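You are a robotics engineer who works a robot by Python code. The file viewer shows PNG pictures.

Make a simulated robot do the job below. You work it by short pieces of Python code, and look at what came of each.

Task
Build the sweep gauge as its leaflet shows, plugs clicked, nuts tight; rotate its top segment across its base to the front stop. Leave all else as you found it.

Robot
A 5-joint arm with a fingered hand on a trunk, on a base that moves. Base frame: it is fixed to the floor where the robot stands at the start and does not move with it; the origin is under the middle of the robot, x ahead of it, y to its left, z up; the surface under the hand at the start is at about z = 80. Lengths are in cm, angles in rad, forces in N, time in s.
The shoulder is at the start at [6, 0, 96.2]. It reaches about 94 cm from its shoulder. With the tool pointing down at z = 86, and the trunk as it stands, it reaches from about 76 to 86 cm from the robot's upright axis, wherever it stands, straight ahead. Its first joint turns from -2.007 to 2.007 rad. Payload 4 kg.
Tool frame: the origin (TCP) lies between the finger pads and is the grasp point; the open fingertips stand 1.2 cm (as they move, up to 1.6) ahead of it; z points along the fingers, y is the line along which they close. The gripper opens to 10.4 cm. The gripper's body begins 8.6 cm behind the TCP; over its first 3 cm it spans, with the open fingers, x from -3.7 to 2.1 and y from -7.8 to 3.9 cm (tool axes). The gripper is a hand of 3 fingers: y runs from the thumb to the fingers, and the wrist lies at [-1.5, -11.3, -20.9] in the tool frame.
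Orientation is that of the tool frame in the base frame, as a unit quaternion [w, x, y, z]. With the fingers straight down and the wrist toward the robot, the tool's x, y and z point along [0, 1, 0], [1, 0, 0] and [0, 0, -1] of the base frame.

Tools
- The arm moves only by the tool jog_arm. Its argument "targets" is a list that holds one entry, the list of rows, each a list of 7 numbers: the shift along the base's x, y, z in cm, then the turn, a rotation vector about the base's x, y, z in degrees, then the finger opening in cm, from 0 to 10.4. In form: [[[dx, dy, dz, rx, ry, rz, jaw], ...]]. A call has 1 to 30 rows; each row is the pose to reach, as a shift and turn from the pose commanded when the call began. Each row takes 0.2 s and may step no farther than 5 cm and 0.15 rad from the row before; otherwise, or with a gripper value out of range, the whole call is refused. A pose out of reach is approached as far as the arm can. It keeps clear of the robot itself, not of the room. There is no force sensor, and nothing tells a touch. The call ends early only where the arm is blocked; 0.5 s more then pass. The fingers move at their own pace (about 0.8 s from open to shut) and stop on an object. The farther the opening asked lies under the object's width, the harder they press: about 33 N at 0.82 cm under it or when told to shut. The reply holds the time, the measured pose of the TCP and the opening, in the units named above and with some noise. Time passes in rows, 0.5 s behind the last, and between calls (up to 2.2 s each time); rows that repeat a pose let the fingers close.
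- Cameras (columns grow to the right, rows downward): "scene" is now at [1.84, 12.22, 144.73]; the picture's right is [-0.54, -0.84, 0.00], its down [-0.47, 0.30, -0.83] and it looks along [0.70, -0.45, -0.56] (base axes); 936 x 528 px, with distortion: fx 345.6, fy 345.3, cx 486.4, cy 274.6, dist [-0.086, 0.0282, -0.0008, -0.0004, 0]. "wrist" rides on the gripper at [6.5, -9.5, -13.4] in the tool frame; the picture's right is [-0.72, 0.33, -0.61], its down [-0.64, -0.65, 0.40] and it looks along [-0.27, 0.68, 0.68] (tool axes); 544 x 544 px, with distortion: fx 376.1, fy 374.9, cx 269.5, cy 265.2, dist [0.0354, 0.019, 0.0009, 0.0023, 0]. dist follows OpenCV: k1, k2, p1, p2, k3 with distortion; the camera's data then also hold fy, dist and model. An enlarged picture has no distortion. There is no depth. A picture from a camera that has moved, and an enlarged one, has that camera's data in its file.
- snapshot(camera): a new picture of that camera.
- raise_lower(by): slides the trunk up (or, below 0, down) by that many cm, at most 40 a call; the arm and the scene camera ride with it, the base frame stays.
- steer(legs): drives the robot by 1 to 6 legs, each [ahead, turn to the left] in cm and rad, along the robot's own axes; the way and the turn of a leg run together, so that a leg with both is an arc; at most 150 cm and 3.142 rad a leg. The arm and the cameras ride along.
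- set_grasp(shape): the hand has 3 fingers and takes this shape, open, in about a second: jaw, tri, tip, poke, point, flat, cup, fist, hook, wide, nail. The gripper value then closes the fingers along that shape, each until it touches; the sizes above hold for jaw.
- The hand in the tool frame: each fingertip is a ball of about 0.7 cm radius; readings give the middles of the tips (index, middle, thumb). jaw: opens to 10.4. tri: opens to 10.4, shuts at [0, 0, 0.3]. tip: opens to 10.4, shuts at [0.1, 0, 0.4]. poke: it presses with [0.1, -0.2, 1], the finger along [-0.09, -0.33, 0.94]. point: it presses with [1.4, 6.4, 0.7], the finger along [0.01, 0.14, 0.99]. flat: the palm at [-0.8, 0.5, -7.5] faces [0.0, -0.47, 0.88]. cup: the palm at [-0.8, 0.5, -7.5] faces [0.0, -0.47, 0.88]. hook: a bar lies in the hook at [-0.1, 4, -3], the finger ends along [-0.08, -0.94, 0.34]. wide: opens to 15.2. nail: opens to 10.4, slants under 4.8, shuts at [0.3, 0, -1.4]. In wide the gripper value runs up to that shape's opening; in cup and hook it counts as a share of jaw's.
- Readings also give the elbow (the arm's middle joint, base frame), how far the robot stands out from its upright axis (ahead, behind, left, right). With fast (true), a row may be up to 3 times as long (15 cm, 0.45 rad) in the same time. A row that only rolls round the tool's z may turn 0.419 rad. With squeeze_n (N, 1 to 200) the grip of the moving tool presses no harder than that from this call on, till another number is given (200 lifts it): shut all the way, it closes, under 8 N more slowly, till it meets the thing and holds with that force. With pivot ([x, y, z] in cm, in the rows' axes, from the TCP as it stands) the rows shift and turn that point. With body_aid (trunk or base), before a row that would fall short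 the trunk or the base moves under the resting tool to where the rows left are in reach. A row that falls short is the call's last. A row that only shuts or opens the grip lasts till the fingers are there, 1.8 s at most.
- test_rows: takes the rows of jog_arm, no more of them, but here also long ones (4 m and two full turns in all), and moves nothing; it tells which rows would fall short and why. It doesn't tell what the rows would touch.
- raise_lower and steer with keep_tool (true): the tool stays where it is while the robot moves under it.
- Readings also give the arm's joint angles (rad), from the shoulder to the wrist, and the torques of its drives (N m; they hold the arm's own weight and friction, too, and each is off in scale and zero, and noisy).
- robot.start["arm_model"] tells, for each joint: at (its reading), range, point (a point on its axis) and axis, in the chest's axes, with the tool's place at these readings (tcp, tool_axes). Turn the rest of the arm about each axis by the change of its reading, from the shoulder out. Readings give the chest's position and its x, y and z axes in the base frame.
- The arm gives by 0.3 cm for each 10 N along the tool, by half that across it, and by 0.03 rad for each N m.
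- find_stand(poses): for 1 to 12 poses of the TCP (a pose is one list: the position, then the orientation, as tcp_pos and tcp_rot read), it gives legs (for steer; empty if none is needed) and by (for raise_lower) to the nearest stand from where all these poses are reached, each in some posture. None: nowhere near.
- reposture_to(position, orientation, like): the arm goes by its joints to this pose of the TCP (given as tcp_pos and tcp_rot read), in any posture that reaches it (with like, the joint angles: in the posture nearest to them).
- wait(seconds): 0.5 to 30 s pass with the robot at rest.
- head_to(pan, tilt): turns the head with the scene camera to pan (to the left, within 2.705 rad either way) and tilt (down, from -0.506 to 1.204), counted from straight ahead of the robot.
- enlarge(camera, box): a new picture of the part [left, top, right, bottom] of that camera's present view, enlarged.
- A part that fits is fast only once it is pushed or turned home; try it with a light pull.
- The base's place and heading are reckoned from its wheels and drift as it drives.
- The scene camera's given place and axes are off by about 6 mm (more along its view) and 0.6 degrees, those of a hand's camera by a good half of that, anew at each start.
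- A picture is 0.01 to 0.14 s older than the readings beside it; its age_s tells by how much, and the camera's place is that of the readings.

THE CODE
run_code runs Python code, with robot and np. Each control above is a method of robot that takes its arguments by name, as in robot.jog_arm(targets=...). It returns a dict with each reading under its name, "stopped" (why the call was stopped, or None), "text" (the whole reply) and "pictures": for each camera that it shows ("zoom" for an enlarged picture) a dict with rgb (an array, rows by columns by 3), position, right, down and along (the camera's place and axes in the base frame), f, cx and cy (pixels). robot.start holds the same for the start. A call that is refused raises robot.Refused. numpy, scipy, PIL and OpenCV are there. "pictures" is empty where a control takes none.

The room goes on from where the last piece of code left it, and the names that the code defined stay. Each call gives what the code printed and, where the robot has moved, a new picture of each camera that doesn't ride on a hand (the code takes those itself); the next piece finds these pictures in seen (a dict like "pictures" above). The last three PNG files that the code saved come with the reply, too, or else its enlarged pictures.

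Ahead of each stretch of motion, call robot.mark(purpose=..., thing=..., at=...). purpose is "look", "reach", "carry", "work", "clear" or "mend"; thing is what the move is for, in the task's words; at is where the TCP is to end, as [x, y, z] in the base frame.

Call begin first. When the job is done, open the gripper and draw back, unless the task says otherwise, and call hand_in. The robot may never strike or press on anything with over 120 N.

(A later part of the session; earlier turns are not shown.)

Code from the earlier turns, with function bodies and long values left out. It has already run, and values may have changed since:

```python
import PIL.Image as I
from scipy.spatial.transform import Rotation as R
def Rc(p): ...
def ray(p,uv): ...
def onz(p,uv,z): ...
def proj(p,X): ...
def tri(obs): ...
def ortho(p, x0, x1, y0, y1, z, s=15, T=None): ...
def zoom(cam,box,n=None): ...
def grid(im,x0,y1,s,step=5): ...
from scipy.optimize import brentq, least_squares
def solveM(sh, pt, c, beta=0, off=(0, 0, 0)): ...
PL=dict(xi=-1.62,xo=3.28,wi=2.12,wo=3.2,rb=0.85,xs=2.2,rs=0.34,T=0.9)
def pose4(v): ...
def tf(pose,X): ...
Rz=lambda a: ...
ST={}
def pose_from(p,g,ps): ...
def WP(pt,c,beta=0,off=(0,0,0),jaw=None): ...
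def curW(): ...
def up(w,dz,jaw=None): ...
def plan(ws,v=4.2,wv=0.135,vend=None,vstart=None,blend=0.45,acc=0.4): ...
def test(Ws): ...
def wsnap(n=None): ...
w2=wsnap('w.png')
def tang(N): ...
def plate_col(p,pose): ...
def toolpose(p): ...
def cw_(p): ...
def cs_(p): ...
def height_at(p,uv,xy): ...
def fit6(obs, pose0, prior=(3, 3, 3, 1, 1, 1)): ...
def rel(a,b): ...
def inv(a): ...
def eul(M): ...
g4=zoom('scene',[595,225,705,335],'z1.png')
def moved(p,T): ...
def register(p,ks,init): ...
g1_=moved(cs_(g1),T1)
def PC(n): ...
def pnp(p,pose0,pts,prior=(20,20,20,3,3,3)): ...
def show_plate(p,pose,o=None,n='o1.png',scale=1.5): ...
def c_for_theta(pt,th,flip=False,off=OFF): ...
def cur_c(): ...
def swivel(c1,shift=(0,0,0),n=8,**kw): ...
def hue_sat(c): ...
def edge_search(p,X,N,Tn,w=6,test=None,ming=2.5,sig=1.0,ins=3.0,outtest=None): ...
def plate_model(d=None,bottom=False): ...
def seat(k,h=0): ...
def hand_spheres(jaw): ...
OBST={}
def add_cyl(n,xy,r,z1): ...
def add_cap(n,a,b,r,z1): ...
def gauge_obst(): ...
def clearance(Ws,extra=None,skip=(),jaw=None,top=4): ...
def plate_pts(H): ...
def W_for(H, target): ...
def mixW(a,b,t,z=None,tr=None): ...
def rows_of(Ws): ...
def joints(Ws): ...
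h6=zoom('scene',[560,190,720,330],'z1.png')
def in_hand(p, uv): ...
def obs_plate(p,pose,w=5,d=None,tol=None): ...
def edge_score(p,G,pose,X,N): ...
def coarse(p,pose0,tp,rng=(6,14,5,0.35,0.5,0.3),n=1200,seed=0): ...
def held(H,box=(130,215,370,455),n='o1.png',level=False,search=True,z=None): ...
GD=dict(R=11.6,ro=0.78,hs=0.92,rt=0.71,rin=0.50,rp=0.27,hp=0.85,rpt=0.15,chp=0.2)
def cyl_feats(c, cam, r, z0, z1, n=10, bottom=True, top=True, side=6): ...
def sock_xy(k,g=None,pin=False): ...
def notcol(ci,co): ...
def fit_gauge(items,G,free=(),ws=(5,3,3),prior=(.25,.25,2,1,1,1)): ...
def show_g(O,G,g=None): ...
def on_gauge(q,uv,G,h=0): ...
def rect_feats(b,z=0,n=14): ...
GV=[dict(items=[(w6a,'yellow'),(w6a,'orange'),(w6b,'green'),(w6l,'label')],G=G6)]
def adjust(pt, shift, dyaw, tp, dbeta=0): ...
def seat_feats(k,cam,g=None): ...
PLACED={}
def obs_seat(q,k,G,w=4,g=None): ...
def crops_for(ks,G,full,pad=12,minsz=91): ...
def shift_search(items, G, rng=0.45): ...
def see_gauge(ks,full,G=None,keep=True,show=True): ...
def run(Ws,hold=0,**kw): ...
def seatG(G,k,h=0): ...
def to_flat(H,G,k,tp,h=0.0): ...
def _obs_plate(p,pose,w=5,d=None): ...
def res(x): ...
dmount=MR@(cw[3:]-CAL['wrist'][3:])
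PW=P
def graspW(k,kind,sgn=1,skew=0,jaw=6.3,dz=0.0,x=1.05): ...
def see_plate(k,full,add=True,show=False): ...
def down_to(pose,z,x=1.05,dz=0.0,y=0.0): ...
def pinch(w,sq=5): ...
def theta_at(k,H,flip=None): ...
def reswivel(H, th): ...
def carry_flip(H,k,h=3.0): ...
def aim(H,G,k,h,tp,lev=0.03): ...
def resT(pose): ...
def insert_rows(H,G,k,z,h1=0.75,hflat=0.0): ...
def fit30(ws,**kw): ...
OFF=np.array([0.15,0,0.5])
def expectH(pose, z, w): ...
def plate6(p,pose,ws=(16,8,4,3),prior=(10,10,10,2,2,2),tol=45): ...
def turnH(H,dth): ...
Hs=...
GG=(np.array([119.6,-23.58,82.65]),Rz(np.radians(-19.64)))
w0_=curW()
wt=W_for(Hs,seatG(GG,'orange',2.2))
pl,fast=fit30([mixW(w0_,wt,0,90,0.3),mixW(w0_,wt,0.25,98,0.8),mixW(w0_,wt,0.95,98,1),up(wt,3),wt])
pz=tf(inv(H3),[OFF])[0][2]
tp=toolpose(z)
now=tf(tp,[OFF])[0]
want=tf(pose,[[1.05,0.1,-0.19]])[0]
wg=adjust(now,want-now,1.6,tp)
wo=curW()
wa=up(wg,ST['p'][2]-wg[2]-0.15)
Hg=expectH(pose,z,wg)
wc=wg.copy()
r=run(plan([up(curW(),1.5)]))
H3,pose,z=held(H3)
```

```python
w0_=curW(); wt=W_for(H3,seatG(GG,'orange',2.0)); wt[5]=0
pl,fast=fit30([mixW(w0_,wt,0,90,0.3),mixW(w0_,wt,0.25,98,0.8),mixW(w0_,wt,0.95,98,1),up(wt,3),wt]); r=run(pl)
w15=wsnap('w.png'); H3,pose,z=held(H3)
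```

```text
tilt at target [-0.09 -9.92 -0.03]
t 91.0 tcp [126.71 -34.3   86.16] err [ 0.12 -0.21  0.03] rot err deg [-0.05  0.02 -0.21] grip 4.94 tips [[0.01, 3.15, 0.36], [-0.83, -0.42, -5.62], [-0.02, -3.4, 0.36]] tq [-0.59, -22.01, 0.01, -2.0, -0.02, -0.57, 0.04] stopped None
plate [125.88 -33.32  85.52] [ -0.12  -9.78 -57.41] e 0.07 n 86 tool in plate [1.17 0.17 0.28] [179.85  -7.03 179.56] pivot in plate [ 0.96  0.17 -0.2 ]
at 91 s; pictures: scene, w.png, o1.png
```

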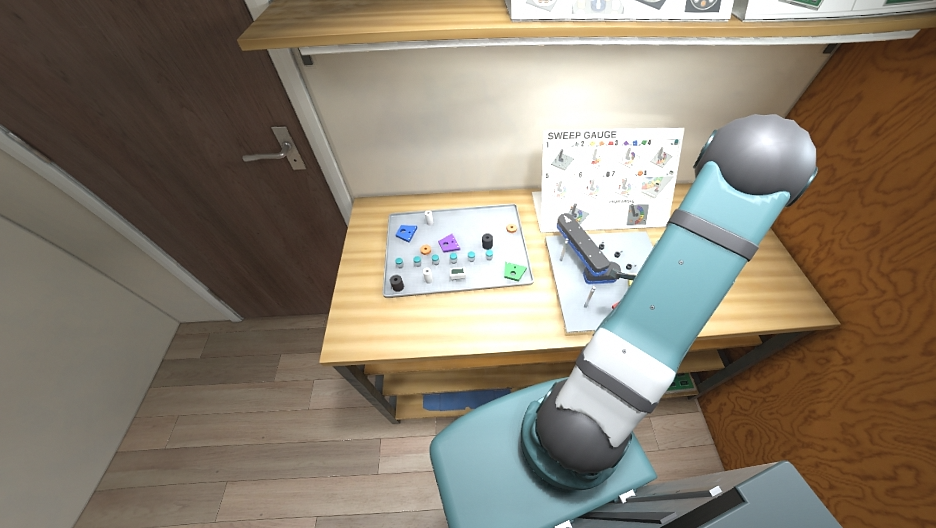

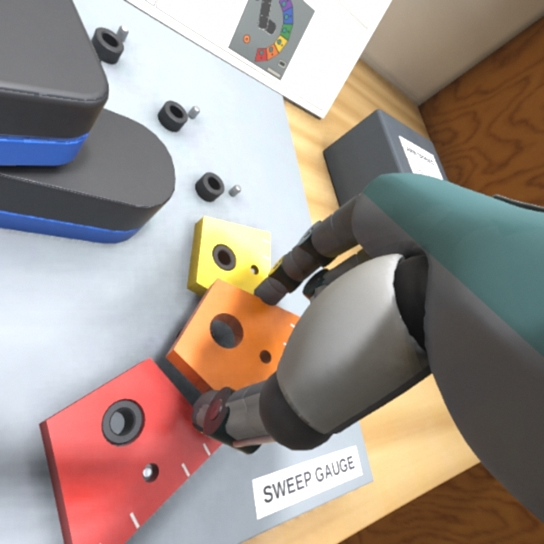

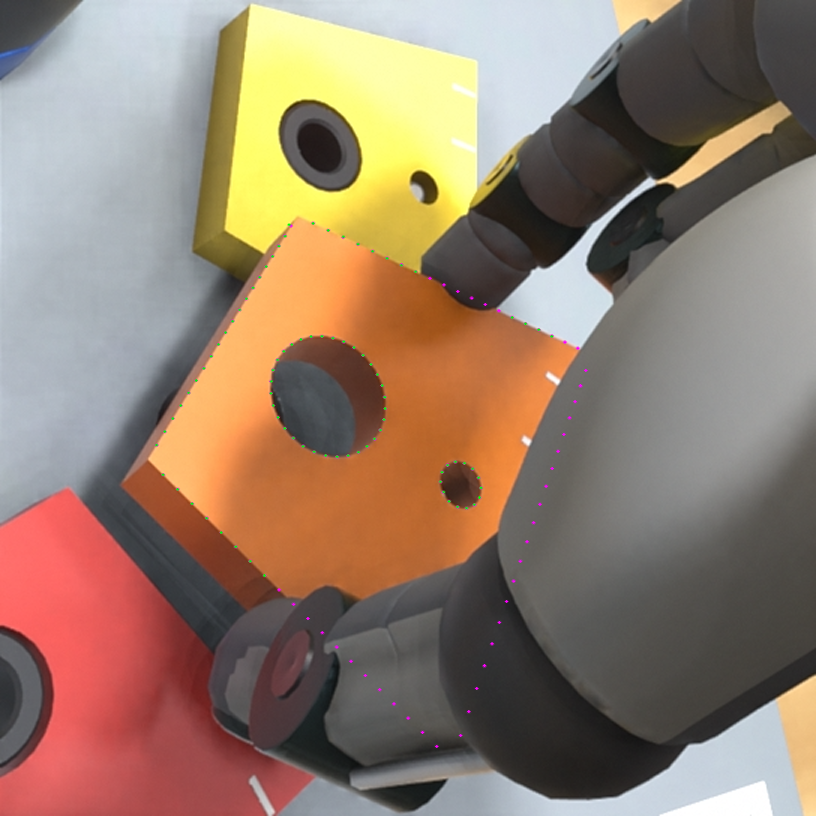

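```python
G15=see_gauge(['green','blue','label','top red','top yellow','purple'],w15)
def gauge_ba(free):
    # all gauge views together: refine the model's sizes
    Os=[]
    for vw in GV:
        cal=vw.setdefault('cal',None); Os.append([(q,k,obs_seat(q,k,vw['G2'],3)) for q,k in [(cw_(p),k) for p,k in vw['items']]])
    def f(x):
        g={**GD,**dict(zip(free,x[:len(free)]))}; out=[]
        for i,(vw,O) in enumerate(zip(GV,Os)):
            y=x[len(free)+6*i:][:6]; G=(vw['G2'][0]+y[3:],R.from_rotvec(np.radians(y[:3])).as_matrix()@vw['G2'][1])
            out+=[np.sum((proj(q,tf(G,seat_feats(k,o[3],g)[0][o[0]]))-o[1])*o[2],1)/0.7 for q,k,o in O if len(o[0])]; out.append(y/[1,1,1,1,1,1])
        return np.concatenate(out)
    s=least_squares(f,np.r_[[GD[k] for k in free],np.zeros(6*len(GV))],loss='cauchy'); sd=np.sqrt(np.diag(np.linalg.inv(s.jac.T@s.jac)))
    print({k:(round(float(v),3),round(float(e),3)) for k,v,e in zip(free,s.x,sd)},np.median(np.abs(s.fun))*.7); return dict(zip(free,map(float,s.x)))
for i,vw in enumerate(GV):
    items=[(cw_(p),k) for p,k in vw['items']]; G=vw['G']
    if i<4: G=(G[0]+toolpose(vw['items'][0][0])[1]@dmount,G[1])
    vw['G2']=fit_gauge(items,G,ws=(6,3),prior=(.2,.2,.3,1,1,1))[0]
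gn=gauge_ba(['R','ro','hs','rt','rin','rp','hp','l0','l1','l2','l3'])
pt,sh,dy=aim(H3,G15,'orange',0.85,toolpose(z)); print(sh,dy)
```

```text
gauge [119.62 -23.46  82.51] [  0.23  -0.13 -19.54] e 0.35 n [107, 110, 55, 24, 24, 103] sd [0.01, 0.026, 0.008, 0.001, 0.002, 0.005]
gauge [119.81 -23.5   82.66] [  0.2    0.38 -19.71] e 0.27 n [109, 81, 110, 56] sd [0.032, 0.042, 0.022, 0.006, 0.004, 0.01]
gauge [119.66 -23.47  82.69] [  0.14   0.23 -19.74] e 0.29 n [108, 56, 25] sd [0.035, 0.046, 0.038, 0.011, 0.006, 0.012]
gauge [119.94 -23.55  82.55] [  0.13   0.21 -19.74] e 0.32 n [108, 56] sd [0.039, 0.049, 0.045, 0.013, 0.006, 0.014]
gauge [119.66 -23.6   82.56] [  0.09   0.13 -19.67] e 0.27 n [97, 56] sd [0.041, 0.048, 0.048, 0.014, 0.007, 0.014]
gauge [119.61 -23.68  82.63] [  0.56   0.25 -19.69] e 0.25 n [108, 25] sd [0.091, 0.127, 0.027, 0.007, 0.003, 0.034]
gauge [119.53 -23.66  82.7 ] [  0.49   0.26 -19.64] e 0.29 n [98, 23] sd [0.103, 0.13, 0.028, 0.008, 0.004, 0.038]
gauge [119.54 -23.48  82.65] [  0.3    0.16 -19.66] e 0.27 n [83, 22] sd [0.111, 0.128, 0.031, 0.008, 0.004, 0.04]
gauge [119.62 -23.46  82.51] [  0.23  -0.13 -19.54] e 0.35 n [107, 110, 55, 24, 24, 103] sd [0.01, 0.026, 0.008, 0.001, 0.002, 0.005]
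{'R': (11.51, 0.007), 'ro': (0.788, 0.001), 'hs': (1.021, 0.003), 'rt': (0.732, 0.001), 'rin': (0.503, 0.0), 'rp': (0.277, 0.001), 'hp': (0.836, 0.003), 'l0': (11.857, 0.007), 'l1': (20.302, 0.011), 'l2': (-15.3, 0.009), 'l3': (-13.7, 0.008)} 0.1995346054245115
in seat axes: hole [ 0.35 -0.1   2.06] pin hole [ 0.32 -0.11  2.43] angles [-0.38 -9.82 -0.32]
[-0.1   0.35 -1.21] 0.31495868727139736
at 91 s; pictures: none, as the robot has not moved
```

```python
GD.update(gn); PLACED['yellow']=seatG((np.zeros(3),np.eye(3)),'yellow'); PLACED['red']=seatG((np.zeros(3),np.eye(3)),'red')
G15=fit_gauge([(cw_(p),k) for p,k in GV[-1]['items']],G15,ws=(3,),prior=(.2,.2,.3,1,1,1))[0]
pt,sh,dy=aim(H3,G15,'orange',1.42,toolpose(z)); wt=adjust(pt,sh,dy,toolpose(z))
r=run(plan([wt],vend=0.3))
w16=wsnap(); H3,pose,z=held(H3); G16=see_gauge(['green','blue','label','top red','top yellow'],w16,G15,show=False,keep=False); pt,sh,dy=aim(H3,G16,'orange',0.86,toolpose(z)); print(sh,dy)
```

```text
gauge [119.61 -23.44  82.49] [  0.09  -0.04 -19.6 ] e 0.24 n [107, 106, 55, 24, 24, 100] sd [0.008, 0.022, 0.006, 0.001, 0.002, 0.004]
in seat axes: hole [ 0.35 -0.1   2.07] pin hole [ 0.32 -0.11  2.44] angles [-0.22 -9.8  -0.29]
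t 91.8 tcp [126.56 -33.91  85.47] err [ 0.07 -0.17 -0.01] rot err deg [-0.13 -0.03 -0.25] grip 4.94 tips [[0.01, 3.15, 0.36], [-0.83, -0.42, -5.62], [-0.02, -3.4, 0.36]] tq [-0.59, -22.33, -0.14, -1.69, -0.01, -0.71, 0.05] stopped None
plate [125.85 -33.01  84.97] [ -0.07  -9.58 -57.35] e 0.08 n 86 tool in plate [1.17 0.17 0.29] [179.91  -7.06 179.62] pivot in plate [ 0.96  0.17 -0.19]
gauge [119.69 -23.46  82.56] [  0.07   0.01 -19.64] e 0.22 n [107, 108, 56, 24, 24] sd [0.009, 0.024, 0.008, 0.002, 0.002, 0.005]
in seat axes: hole [ 0.01 -0.01  1.45] pin hole [-0.02 -0.02  1.81] angles [-0.12 -9.64 -0.2 ]
[ 0.    0.02 -0.59] 0.19868687126732304
at 92 s; pictures: scene, o1.png
```

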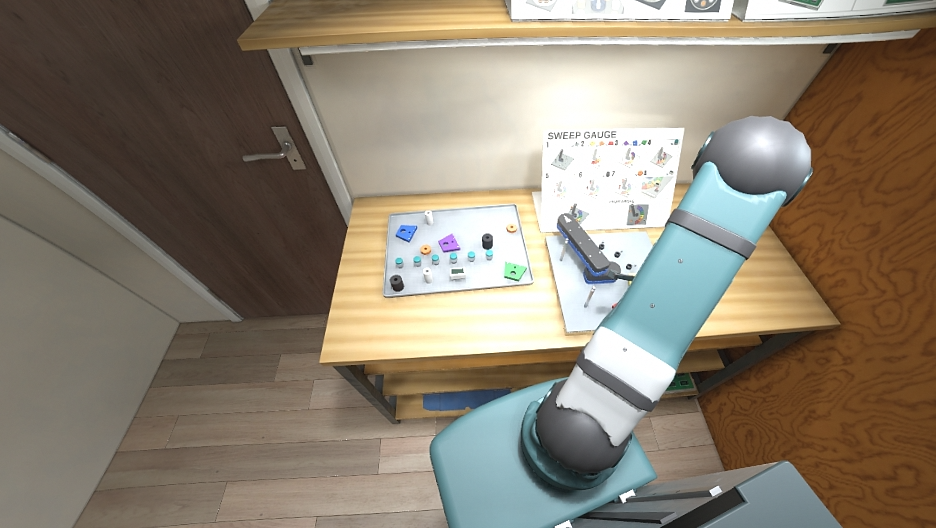

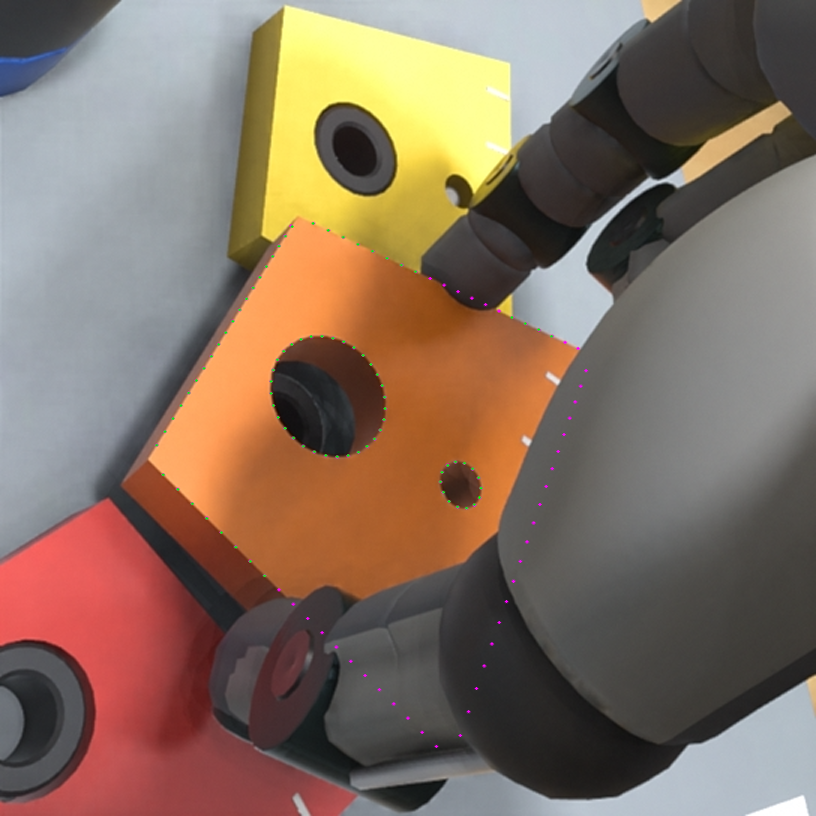

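```python
pt,sh,dy=aim(H3,G16,'orange',0.82,toolpose(z)); wt=adjust(pt,sh+0.02*np.array([np.cos(-1.0),np.sin(-1.0),0]),dy,toolpose(z))
r=run([up(wt,0.35),up(wt,0.12),wt])
w17=wsnap(); H3,pose,z=held(H3,n='o2.png'); G17=see_gauge(['green','label','top red','top yellow'],w17,G16,show=False,keep=False); pt,sh,dy=aim(H3,G17,'orange',0.86,toolpose(z))
assert np.linalg.norm(sh[:2])<0.1 and sh[2]>-0.1
wo=curW(); wo[5]=5.8; r=run([wo],hold=2)
zoom('wrist',[130,215,370,455],'z1.png')
```

```text
in seat axes: hole [ 0.01 -0.01  1.45] pin hole [-0.02 -0.02  1.81] angles [-0.12 -9.64 -0.2 ]
t 92.6 tcp [126.69 -33.79  84.85] err [ 0.18 -0.05 -0.01] rot err deg [-0.08 -0.05 -0.03] grip 4.94 tips [[0.01, 3.15, 0.36], [-0.83, -0.42, -5.62], [-0.11, -3.43, 0.29]] tq [-0.73, -21.5, -0.19, -1.88, -0.03, -0.54, 0.05] stopped None
plate [125.73 -32.92  84.34] [ -0.25  -5.61 -56.59] e 0.06 n 85 tool in plate [1.11 0.17 0.26] [179.77  -2.88 179.31] pivot in plate [ 0.94  0.18 -0.23]
gauge [119.51 -23.47  82.45] [  0.04  -0.03 -19.56] e 0.24 n [108, 56, 24, 23] sd [0.011, 0.024, 0.008, 0.002, 0.002, 0.005]
in seat axes: hole [-0.11  0.08  0.92] pin hole [-0.12  0.1   1.14] angles [-0.3  -5.62  0.48]
Traceback (most recent call last):
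  File "code62", line 5, in <module>
    assert np.linalg.norm(sh[:2])<0.1 and sh[2]>-0.1
           ^^^^^^^^^^^^^^^^^^^^^^^^^^^^^^^^^^^^^^^^^
AssertionError
at 93 s; pictures: scene, o2.png
```

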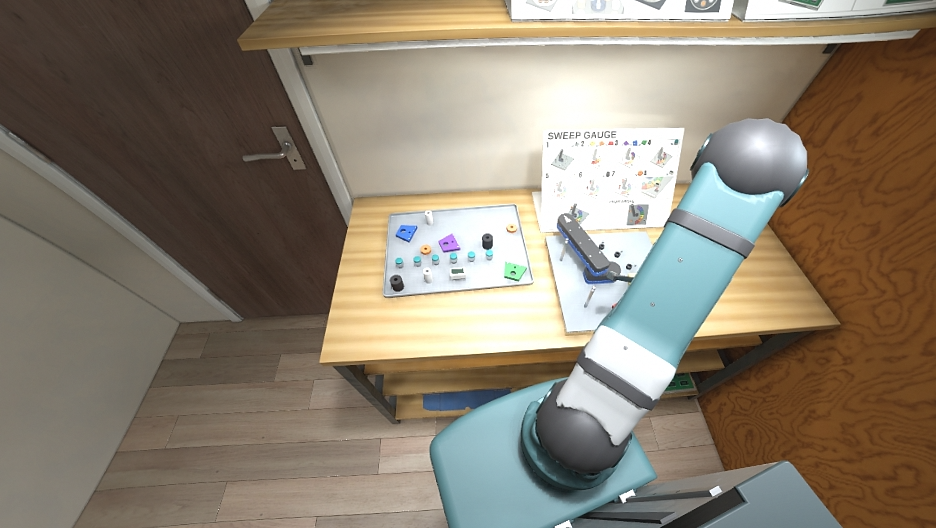

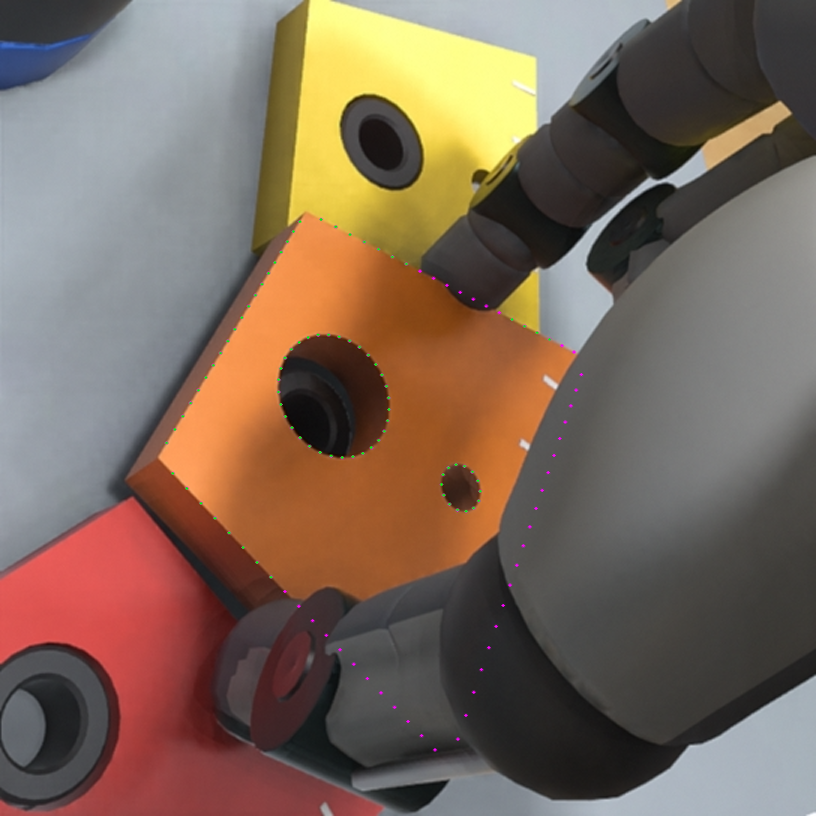

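```python
pt,sh,dy=aim(H3,G17,'orange',0.84,toolpose(z)); wt=adjust(pt,sh,dy,toolpose(z))
r=run([mixW(curW(),wt,0.6),wt])
w17=wsnap(); H3,pose,z=held(H3,n='o2.png'); G17=see_gauge(['green','label','top red','top yellow'],w17,G17,show=False,keep=False); pt,sh,dy=aim(H3,G17,'orange',0.86,toolpose(z))
```

```text
in seat axes: hole [-0.11  0.08  0.92] pin hole [-0.12  0.1   1.14] angles [-0.3  -5.62  0.48]
t 93.0 tcp [126.69 -33.9   84.89] err [ 0.19 -0.02  0.12] rot err deg [-0.26 -0.17  0.19] grip 4.94 tips [[0.01, 3.15, 0.36], [-0.83, -0.42, -5.62], [-0.03, -3.4, 0.29]] tq [0.45, -21.45, -0.21, -2.21, -0.04, -0.63, -0.06] stopped None
plate [126.   -33.12  84.38] [ -0.05  -7.52 -56.99] e 0.05 n 86 tool in plate [1.14 0.17 0.3 ] [179.97  -4.92 179.34] pivot in plate [ 0.95  0.18 -0.19]
gauge [119.76 -23.55  82.58] [  0.16   0.04 -19.74] e 0.21 n [107, 56, 24, 23] sd [0.011, 0.024, 0.008, 0.002, 0.002, 0.005]
in seat axes: hole [0.04 0.06 0.86] pin hole [0.02 0.07 1.15] angles [-0.16 -7.64  0.26]
at 93 s; pictures: scene, o2.png
```

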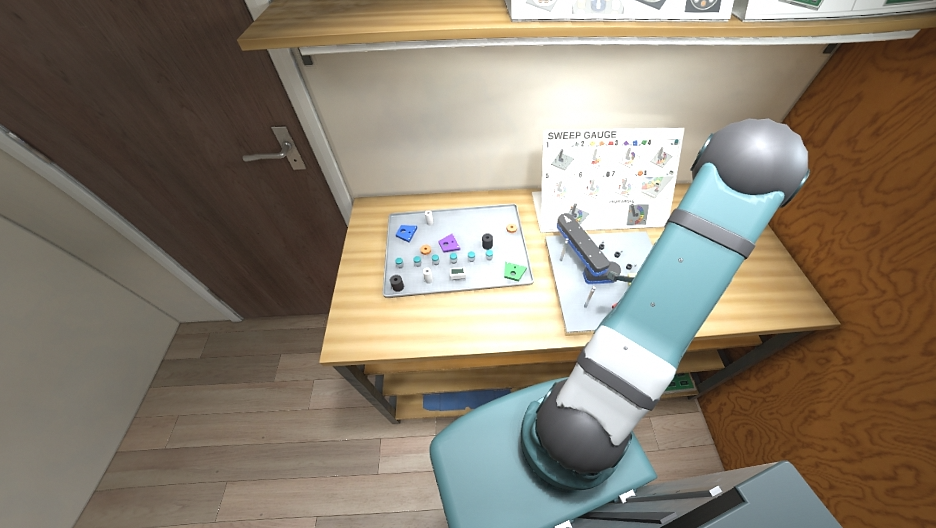

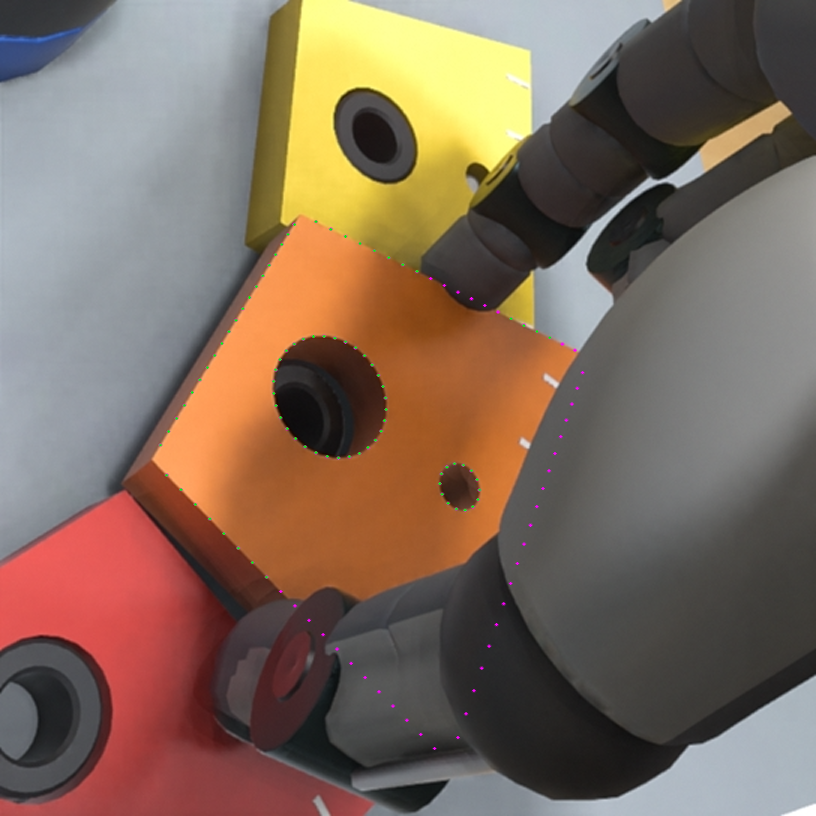

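```python
robot.mark(purpose='clear',thing='orange scale plate',at=(ST['p']+[0,0,8]).tolist())
wo=curW(); wo[5]=5.9; r=run([wo],hold=1)
zz=zoom('wrist',[130,215,370,455],'z1.png')
```

```text
t 94.3 tcp [126.7  -33.91  84.87] err [ 0.2  -0.03  0.1 ] rot err deg [-0.05 -0.03 -0.12] grip 6.01 tips [[0.07, 3.51, 0.38], [-0.83, -0.42, -5.62], [-0.15, -3.84, 0.37]] tq [-0.3, -21.72, -0.02, -1.75, -0.01, -0.57, 0.0] stopped None
at 94 s; pictures: scene, z1.png
```

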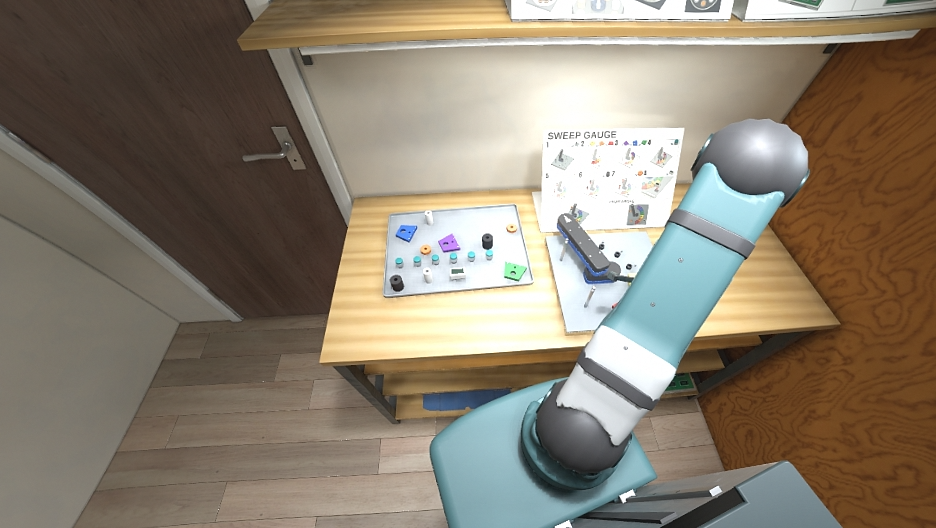

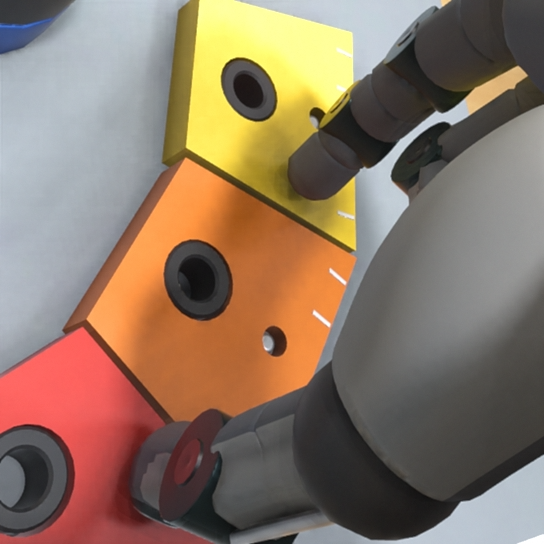

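```python
PLACED['orange']=seatG((np.zeros(3),np.eye(3)),'orange')
GG=(np.array([119.63,-23.52,82.56]),Rz(np.radians(-19.62)))
h6_=cs_(h6); w15g=moved(cw_(w15),inv(G15))
# put the head camera into the gauge's frame by the sockets it sees
ob=[(h6_,np.array([[*sock_xy(k),1.0]]*2),np.array([uv,uv],float),np.eye(2)) for k,uv in dict(purple=(317,211),blue=(375,240),green=(420,285)).items()]
ob+=[(cs_(g4),np.array([[*sock_xy(k),1.0]]*2),np.array([uv,uv],float),np.eye(2)) for k,uv in dict(blue=(306,137),green=(362,193),yellow=(388,262),orange=(377,329),red=(330,382)).items()]
GS,e,sd=fit6(ob,GG,(.1,.1,.3,1,1,.1)); print(GS[0],eul(GS[1]),e)
hg=moved(h6_,inv(GS)); g1g=moved(g1_,inv(GS))
for nm,b,t in(('front',(256,435),(287,366)),('rear',(166,266),(188,190))):
    B=onz(hg,[b],0)[0]; print(nm,B,height_at(hg,t,B))
w2g_=moved(cw_(w2),inv(GG))
print('arrow tip',tri([(hg,(178,101)),(w2g_,(437,464))]))
ims=[grid(ortho(p,-10,14,-8,20,zz_,22),-10,20,22,2) for p,zz_ in((hg,3.6),(w15g,3.6),(hg,7.3))]
I.fromarray(np.hstack(ims)).save('o1.png')
```

```text
[119.45 -23.33  82.55] [  0.01   0.02 -19.63] 0.1327425011695242
front [-4.1  -9.23  0.  ] 9.012633165888204
rear [-7.55  6.36  0.  ] 9.070309314530576
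arrow tip (array([-5.92, 16.72,  7.68]), [np.float64(0.008246913294123151), np.float64(0.008246913294124972)])
at 94 s; pictures: o1.png
```

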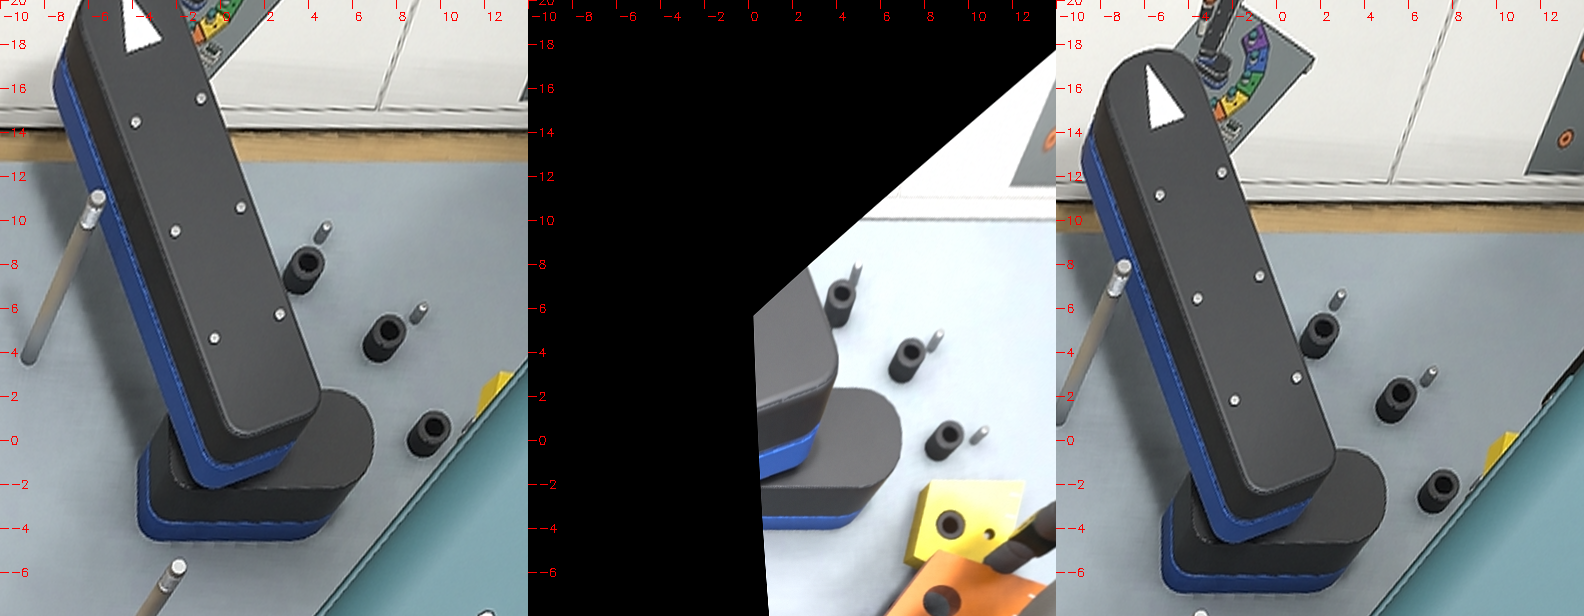

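```python
STUD=dict(front=np.array([-4.1,-9.23]),rear=np.array([-7.55,6.36])); SH=9.05; TOPA=109.5
def gauge_obst():
    g=lambda x,y:tf(GG,[[x,y,0]])[0]; z=GG[0][2]; a=np.radians(TOPA); e=np.array([np.cos(a),np.sin(a)])
    add_cyl('studF',g(*STUD['front']),0.4,z+SH); add_cyl('studR',g(*STUD['rear']),0.4,z+SH)
    add_cap('lower',g(-0.5,0),g(4.75,0),2.25,z+3.65); add_cap('top',g(*(-0.5*e)),g(*(16.3*e)),2.3,z+7.5)
    add_cap('box',g(35,6),g(37,-2),6,88); add_cap('leaf0',g(-12,19),g(30,19),2,85);add_cap('leaf1',g(-12,25),g(30,25),2,94);add_cap('leaf2',g(-12,31),g(30,31),2,104)
gauge_obst()
for n in list(OBST):
    if n[:4] in('plug','spac','roll','nut1','nut2','disp'): t,a,b,rr,z1=OBST[n]; OBST[n]=(t,a+[.25,.28],b+[.25,.28],rr,z1)
def radW(pose,s,y0=0,sgn=1,jaw=5.6,dz=-0.2):
    # pinch across inner and outer edges; the thumb's ball sits at y0
    xm=0.5*(PL['xi']+PL['xo']); c=eul(pose[1])[2]+s+(0 if sgn>0 else 180); pt=tf(pose,[[xm,y0+3.2*np.tan(np.radians(s)),dz]])[0]
    pt=pt+0.15*np.array([np.cos(np.radians(c)),np.sin(np.radians(c)),0])
    return WP(pt,c,off=OFF,jaw=jaw),solveM(ST['sh'],pt,c,0,OFF)[2]
for s in(0,6,12):
    w,th=radW(pose4(PW['green']),s); w2_,th2=radW(seatG(GG,'green'),s); print('skew',s,'theta',th,th2); clearance([w]); clearance([w2_]); joints([w,w2_])
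for k in('blue','purple'):
    for s in(0,12):
        w2_,th2=radW(seatG(GG,k),s,-3.2*np.tan(np.radians(s))); print(k,s,th2); clearance([w2_])
```

```text
skew 0 theta -15.370203787062788 -36.66177985659066
clear: [('plug6', (6.4, 0, 5)), ('studR', (6.9, 0, 10)), ('roller1', (8.5, 0, 6)), ('leaf0', (9.1, 0, 7))]
clear: [('lower', (0.4, 0, 1)), ('top', (4.7, 0, 4)), ('studF', (6.5, 0, 14)), ('box', (11.1, 0, 7))]
q min [ 0.32  0.8   2.07 -0.69  0.43] max [ 0.96  0.89  2.21 -0.56  0.89] D 37.9..41.9
skew 6 theta -10.975847880557641 -29.14472015484858
clear: [('plug6', (5.7, 0, 5)), ('roller1', (7.5, 0, 6)), ('studR', (7.9, 0, 10)), ('leaf0', (9.4, 0, 7))]
clear: [('lower', (0.5, 0, 1)), ('top', (4.8, 0, 4)), ('studF', (7.9, 0, 14)), ('box', (10.9, 0, 7))]
q min [ 0.31  0.79  2.02 -0.54  0.31] max [ 0.95  0.86  2.19 -0.51  0.75] D 38.6..43.2
skew 12 theta -6.869182059358256 -23.007239915820804
clear: [('plug6', (4.9, 0, 5)), ('roller1', (6.7, 0, 6)), ('studR', (9.0, 0, 10)), ('nut1', (9.5, 0, 6))]
clear: [('lower', (0.7, 0, 1)), ('top', (4.8, 0, 4)), ('studF', (9.0, 0, 14)), ('box', (11.0, 0, 7))]
q min [ 0.29  0.79  1.98 -0.47  0.2 ] max [ 0.94  0.84  2.17 -0.43  0.61] D 39.1..44.4
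blue 0 -15.062013865547277
clear: [('lower', (1.6, 0, 2)), ('top', (4.0, 0, 4)), ('leaf0', (6.2, 0, 6)), ('studR', (8.9, 0, 15))]
blue 12 -5.938272407286934
clear: [('lower', (1.7, 0, 1)), ('top', (4.2, 0, 4)), ('leaf0', (5.3, 0, 6)), ('studR', (8.0, 0, 15))]
purple 0 -0.3356326670011247
clear: [('leaf0', (1.1, 0, 6)), ('top', (1.8, 0, 4)), ('lower', (4.0, 0, 2)), ('studR', (4.9, 0, 15))]
purple 12 8.118710135328495
clear: [('leaf0', (0.6, 0, 6)), ('top', (1.5, 0, 4)), ('lower', (3.8, 0, 1)), ('studR', (4.1, 0, 15))]
at 94 s; pictures: none, as the robot has not moved
```

```python
qt=moved(cw_(z),inv(toolpose(z)))
def onx(q,uv,x):
    v=ray(q,[uv])[0]; o=np.array(q['position']); return o+v*(x-o[0])/v[0]
for nm,uv,x in(('thumb knuckle',(293/1.5,660/1.5),0.9),('knuckle rim',(256/1.5,745/1.5),0.85),('knuckle rim2',(330/1.5,590/1.5),0.85),('far rim',(440/1.5,790/1.5),-0.85),('thumb ball',(545/1.5,680/1.5),0),('index dip',(497/1.5,172/1.5),0.8),('index pip',(606/1.5,63/1.5),0.85),('index tip',(467/1.5,268/1.5),0)):
    print(nm,onx(qt,uv,x))
OBST['leaf0']=('c',tf(GG,[[-12,21,0]])[0][:2],tf(GG,[[30,21,0]])[0][:2],2,84)
wg,th=radW(pose4(PW['green']),8,0.1,jaw=5.6)
robot.mark(purpose='reach',thing='green scale plate',at=wg[:3].tolist())
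w0_=curW(); wt=up(wg,2.5)
pl,fast=fit30([mixW(w0_,wt,0,93,0.0),mixW(w0_,wt,0.2,98,0.3),mixW(w0_,wt,0.95,96,1),up(wt,2.5),wt]); clearance(pl); joints(pl)
r=run(pl)
w18=wsnap('w.png'); pg,zg,o1=see_plate('green',w18,show=True); t=rel(pg,toolpose(zg)); print('pivot in plate',tf(t,[OFF])[0],eul(t[1]))
zoom('scene',[485,235,555,305],'z1.png')
```

```text
thumb knuckle [ 0.9  -4.2  -1.62]
knuckle rim [ 0.85 -5.05 -1.56]
knuckle rim2 [ 0.85 -3.37 -1.61]
far rim [-0.85 -4.65 -2.21]
thumb ball [ 0.   -4.32 -4.54]
index dip [ 0.8   3.98 -0.64]
index pip [ 0.85  5.12 -2.62]
index tip [0.   3.31 0.66]
clear: [('studR', (5.0, 7, 5)), ('studF', (5.3, 4, 0)), ('plug6', (5.3, 12, 5)), ('lower', (5.8, 0, 5))]
q min [ 0.3   0.26  2.21 -0.44 -0.07] max [ 1.    0.71  2.37 -0.13  0.28] D 33.2..38.0
t 97.2 tcp [100.75 -11.48  83.88] err [-0.02  0.06 -0.24] rot err deg [-0.07 -0.18  0.06] grip 5.78 tips [[0.07, 3.51, 0.38], [-0.95, -0.4, -4.73], [-0.02, -3.73, 0.31]] tq [-0.1, -23.31, -0.22, -1.63, -0.05, -0.7, 0.04] stopped None
green seen-map [ 0.15 -0.1  -0.11] [-0.04  0.08 -0.07] e 0.07 n 72 tool by picture - cmd [ 0.08  0.05 -0.26]
pivot in plate [1.1  0.72 2.15] [179.94  -9.53  98.1 ]
at 97 s; pictures: scene, w.png, o1.png, z1.png
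```

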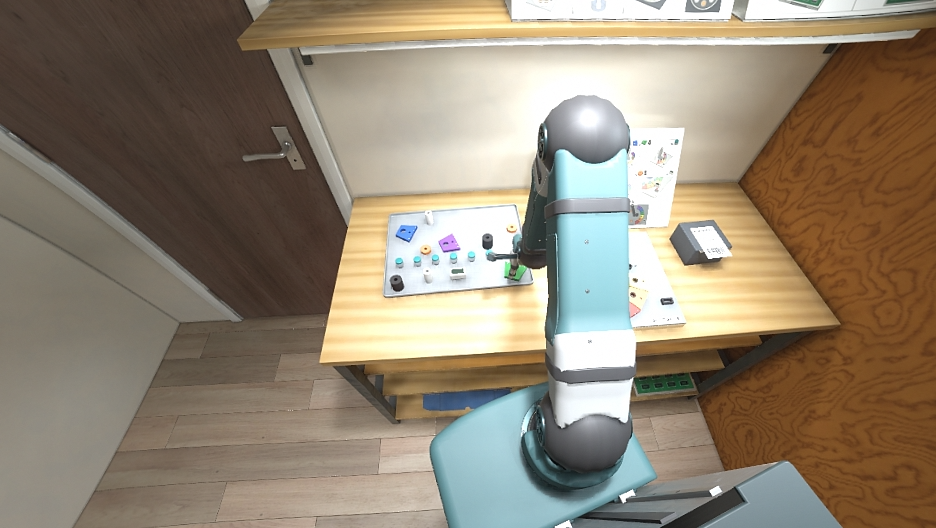

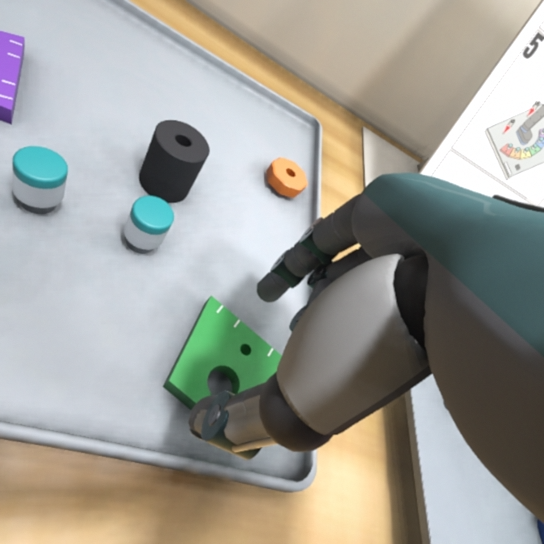

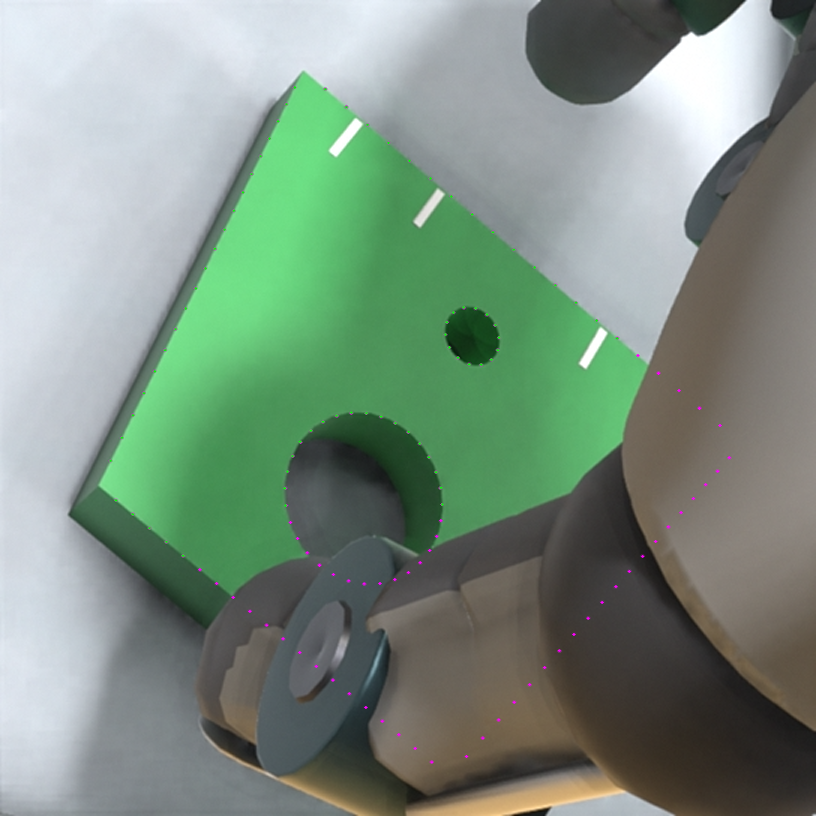

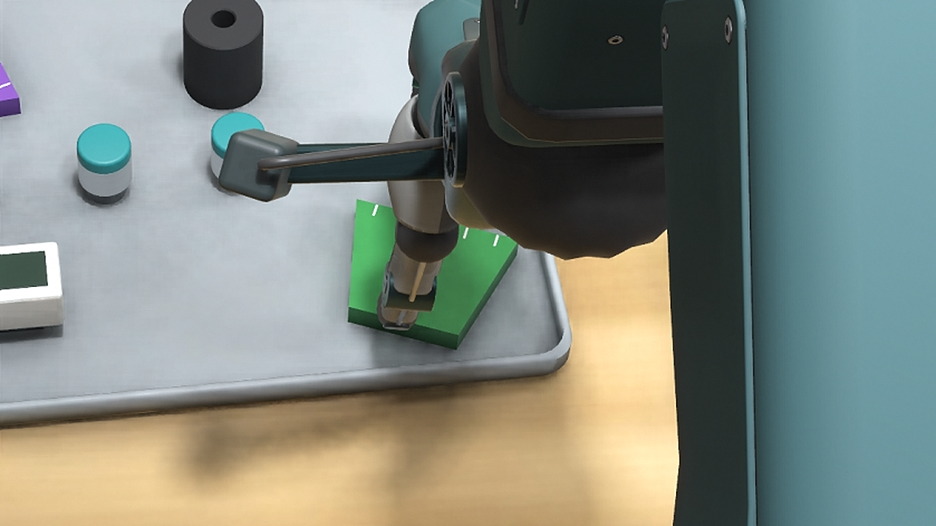

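```python
q=moved(cw_(w18),inv(pg)); Rm=onz(q,[[130,447],[200,461],[260,474]],-0.3); print(Rm)
d_=Rm[2]-Rm[0]; nn=np.array([-d_[1],d_[0]]); nn/=np.linalg.norm(nn)
for y in(0,0.4,0.8): print(y,abs((np.array([-1.6-1.1,y])-Rm[0][:2])@nn))
```

```text
[[-4.44  1.65 -0.3 ]
 [-3.23 -1.07 -0.3 ]
 [-2.05 -3.73 -0.3 ]]
0 0.9246192814853064
0.4 1.087266816288427
0.8 1.2499143510915476
at 97 s; pictures: none, as the robot has not moved
```

```python
def pinch(w,sq=5):
    pl=list(plan([w],vend=0.35)); wc=pl[-1].copy(); wc[5]=0; return run(pl+[wc],squeeze_n=sq)
def Hmap(w,pose): return rel((w[:3],pose_from(w[:3],w[3],w[4])),pose)
wg,th=radW(pose4(PW['green']),8,0.25,jaw=5.6,dz=-0.24); wg[:2]+=[0.03,-0.08]
r=pinch(wg); H4,pose,z=held(Hmap(wg,pose4(PW['green'])),n='o2.png')
th=theta_at('green',H4); p0=ST['p']+ST['M']@OFF; sft=np.array([-0.7,1.1,0]); c1=c_for_theta(p0+sft,th-11,off=OFF); print(th,cur_c(),c1)
pl=swivel(c1,shift=sft,wv=0.12,n=12); clearance(pl,jaw=5.0)
```

```text
t 99.4 tcp [100.69 -11.62  81.66] err [ 0.01 -0.09  0.08] rot err deg [-0.21 -0.14  0.14] grip 4.57 tips [[-0.04, 2.65, 0.51], [-0.87, -0.31, -5.09], [-0.03, -3.37, 0.31]] tq [-0.13, -21.35, -0.28, -1.22, -0.04, -0.64, -0.06] stopped None
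plate [100.44 -12.76  81.33] [ 0.09  0.11 50.72] e 0.06 n 69 tool in plate [1.21 0.53 0.27] [179.9   -9.44  96.09] pivot in plate [ 1.18  0.76 -0.2 ]
-29.327029016300056 56.632852459681594 28.229873842810687
clear: [('plug6', (5.3, 0, 5)), ('studR', (6.7, 5, 10)), ('roller1', (7.3, 0, 6)), ('plug5', (8.4, 7, 0))]
at 99 s; pictures: scene, o2.png
```

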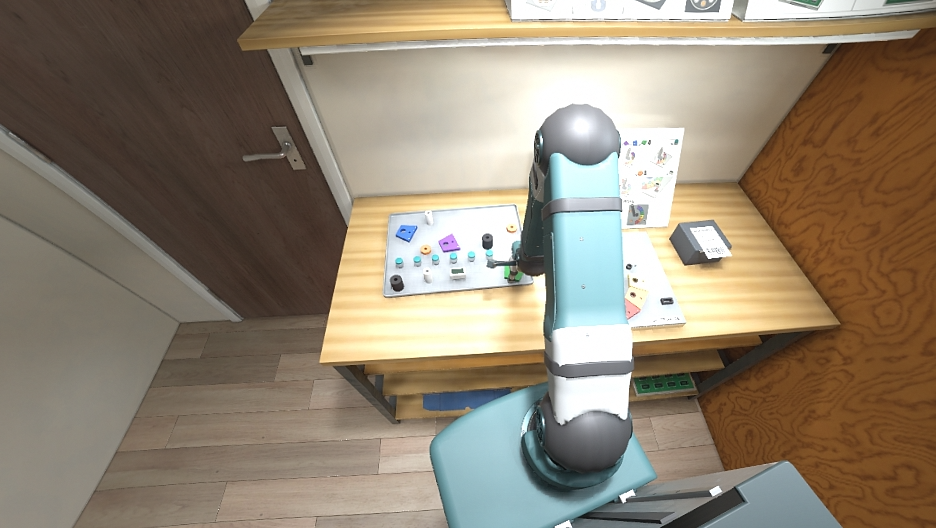

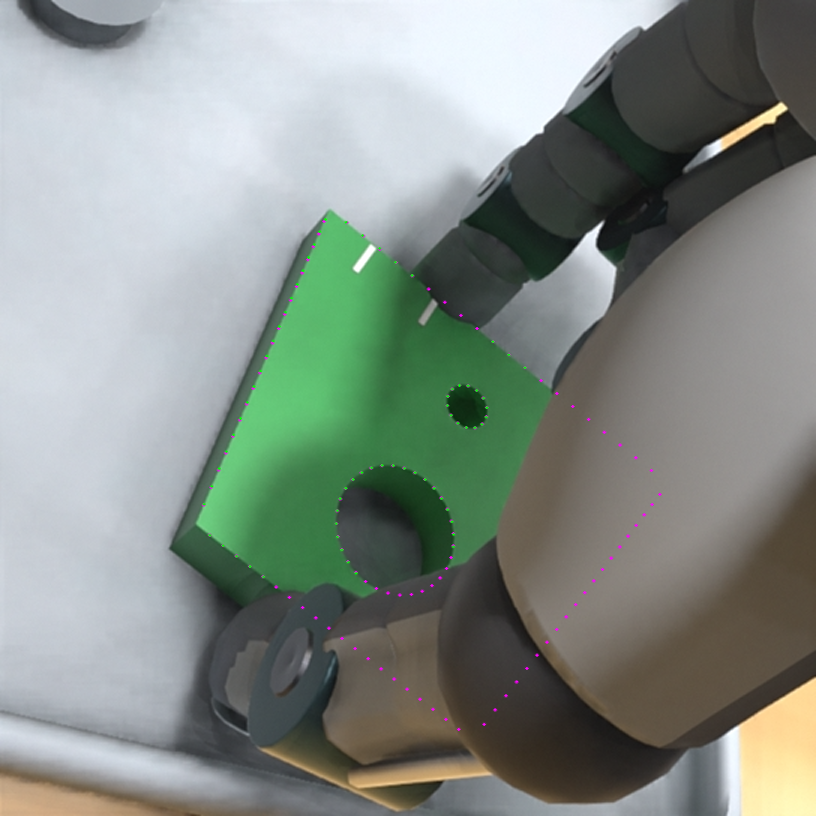

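```python
robot.mark(purpose='work',thing='green scale plate',at=(p0+sft).tolist())
pl=swivel(c1,shift=sft+[0,0,0.02],wv=0.12,n=12); r=run(pl)
H4,pose,z=held(H4,level=True,n='o2.png')
pz=tf(inv(H4),[OFF])[0][2]
robot.mark(purpose='carry',thing='green scale plate',at=seatG(GG,'green')[0].tolist())
r=run(plan([up(curW(),1.5)]))
H4,pose,z=held(turnH(H4,11))
```

```text
t 101.3 tcp [100.17 -10.73  81.45] err [ 0.17 -0.05  0.03] rot err deg [-0.07 -0.03 -0.16] grip 4.5 tips [[0.1, 2.75, 0.41], [-0.85, -0.34, -5.56], [0.09, -3.38, 0.34]] tq [-0.45, -19.8, -0.2, -0.41, -0.06, -0.35, -0.1] stopped None
plate [ 98.97 -11.44  81.22] [ 1.43 -0.16 23.06] e 0.07 n 77 tool in plate [1.21 0.31 0.1 ] [-179.66  -38.82   94.72] pivot in plate [ 1.18  0.74 -0.19]
t 102.2 tcp [100.26 -10.68  82.85] err [ 0.26  0.   -0.07] rot err deg [-0.01  0.06 -0.14] grip 4.49 tips [[-0.03, 2.7, 0.35], [-0.85, -0.34, -5.56], [0.09, -3.38, 0.34]] tq [-0.23, -22.71, -0.14, -0.47, -0.02, -0.86, -0.05] stopped None
plate [ 99.09 -11.64  82.63] [13.25  1.38 23.02] e 0.08 n 74 tool in plate [1.2  0.39 0.2 ] [179.94 -26.87  95.18] pivot in plate [ 1.17  0.75 -0.17]
at 102 s; pictures: scene, o2.png, o1.png
```

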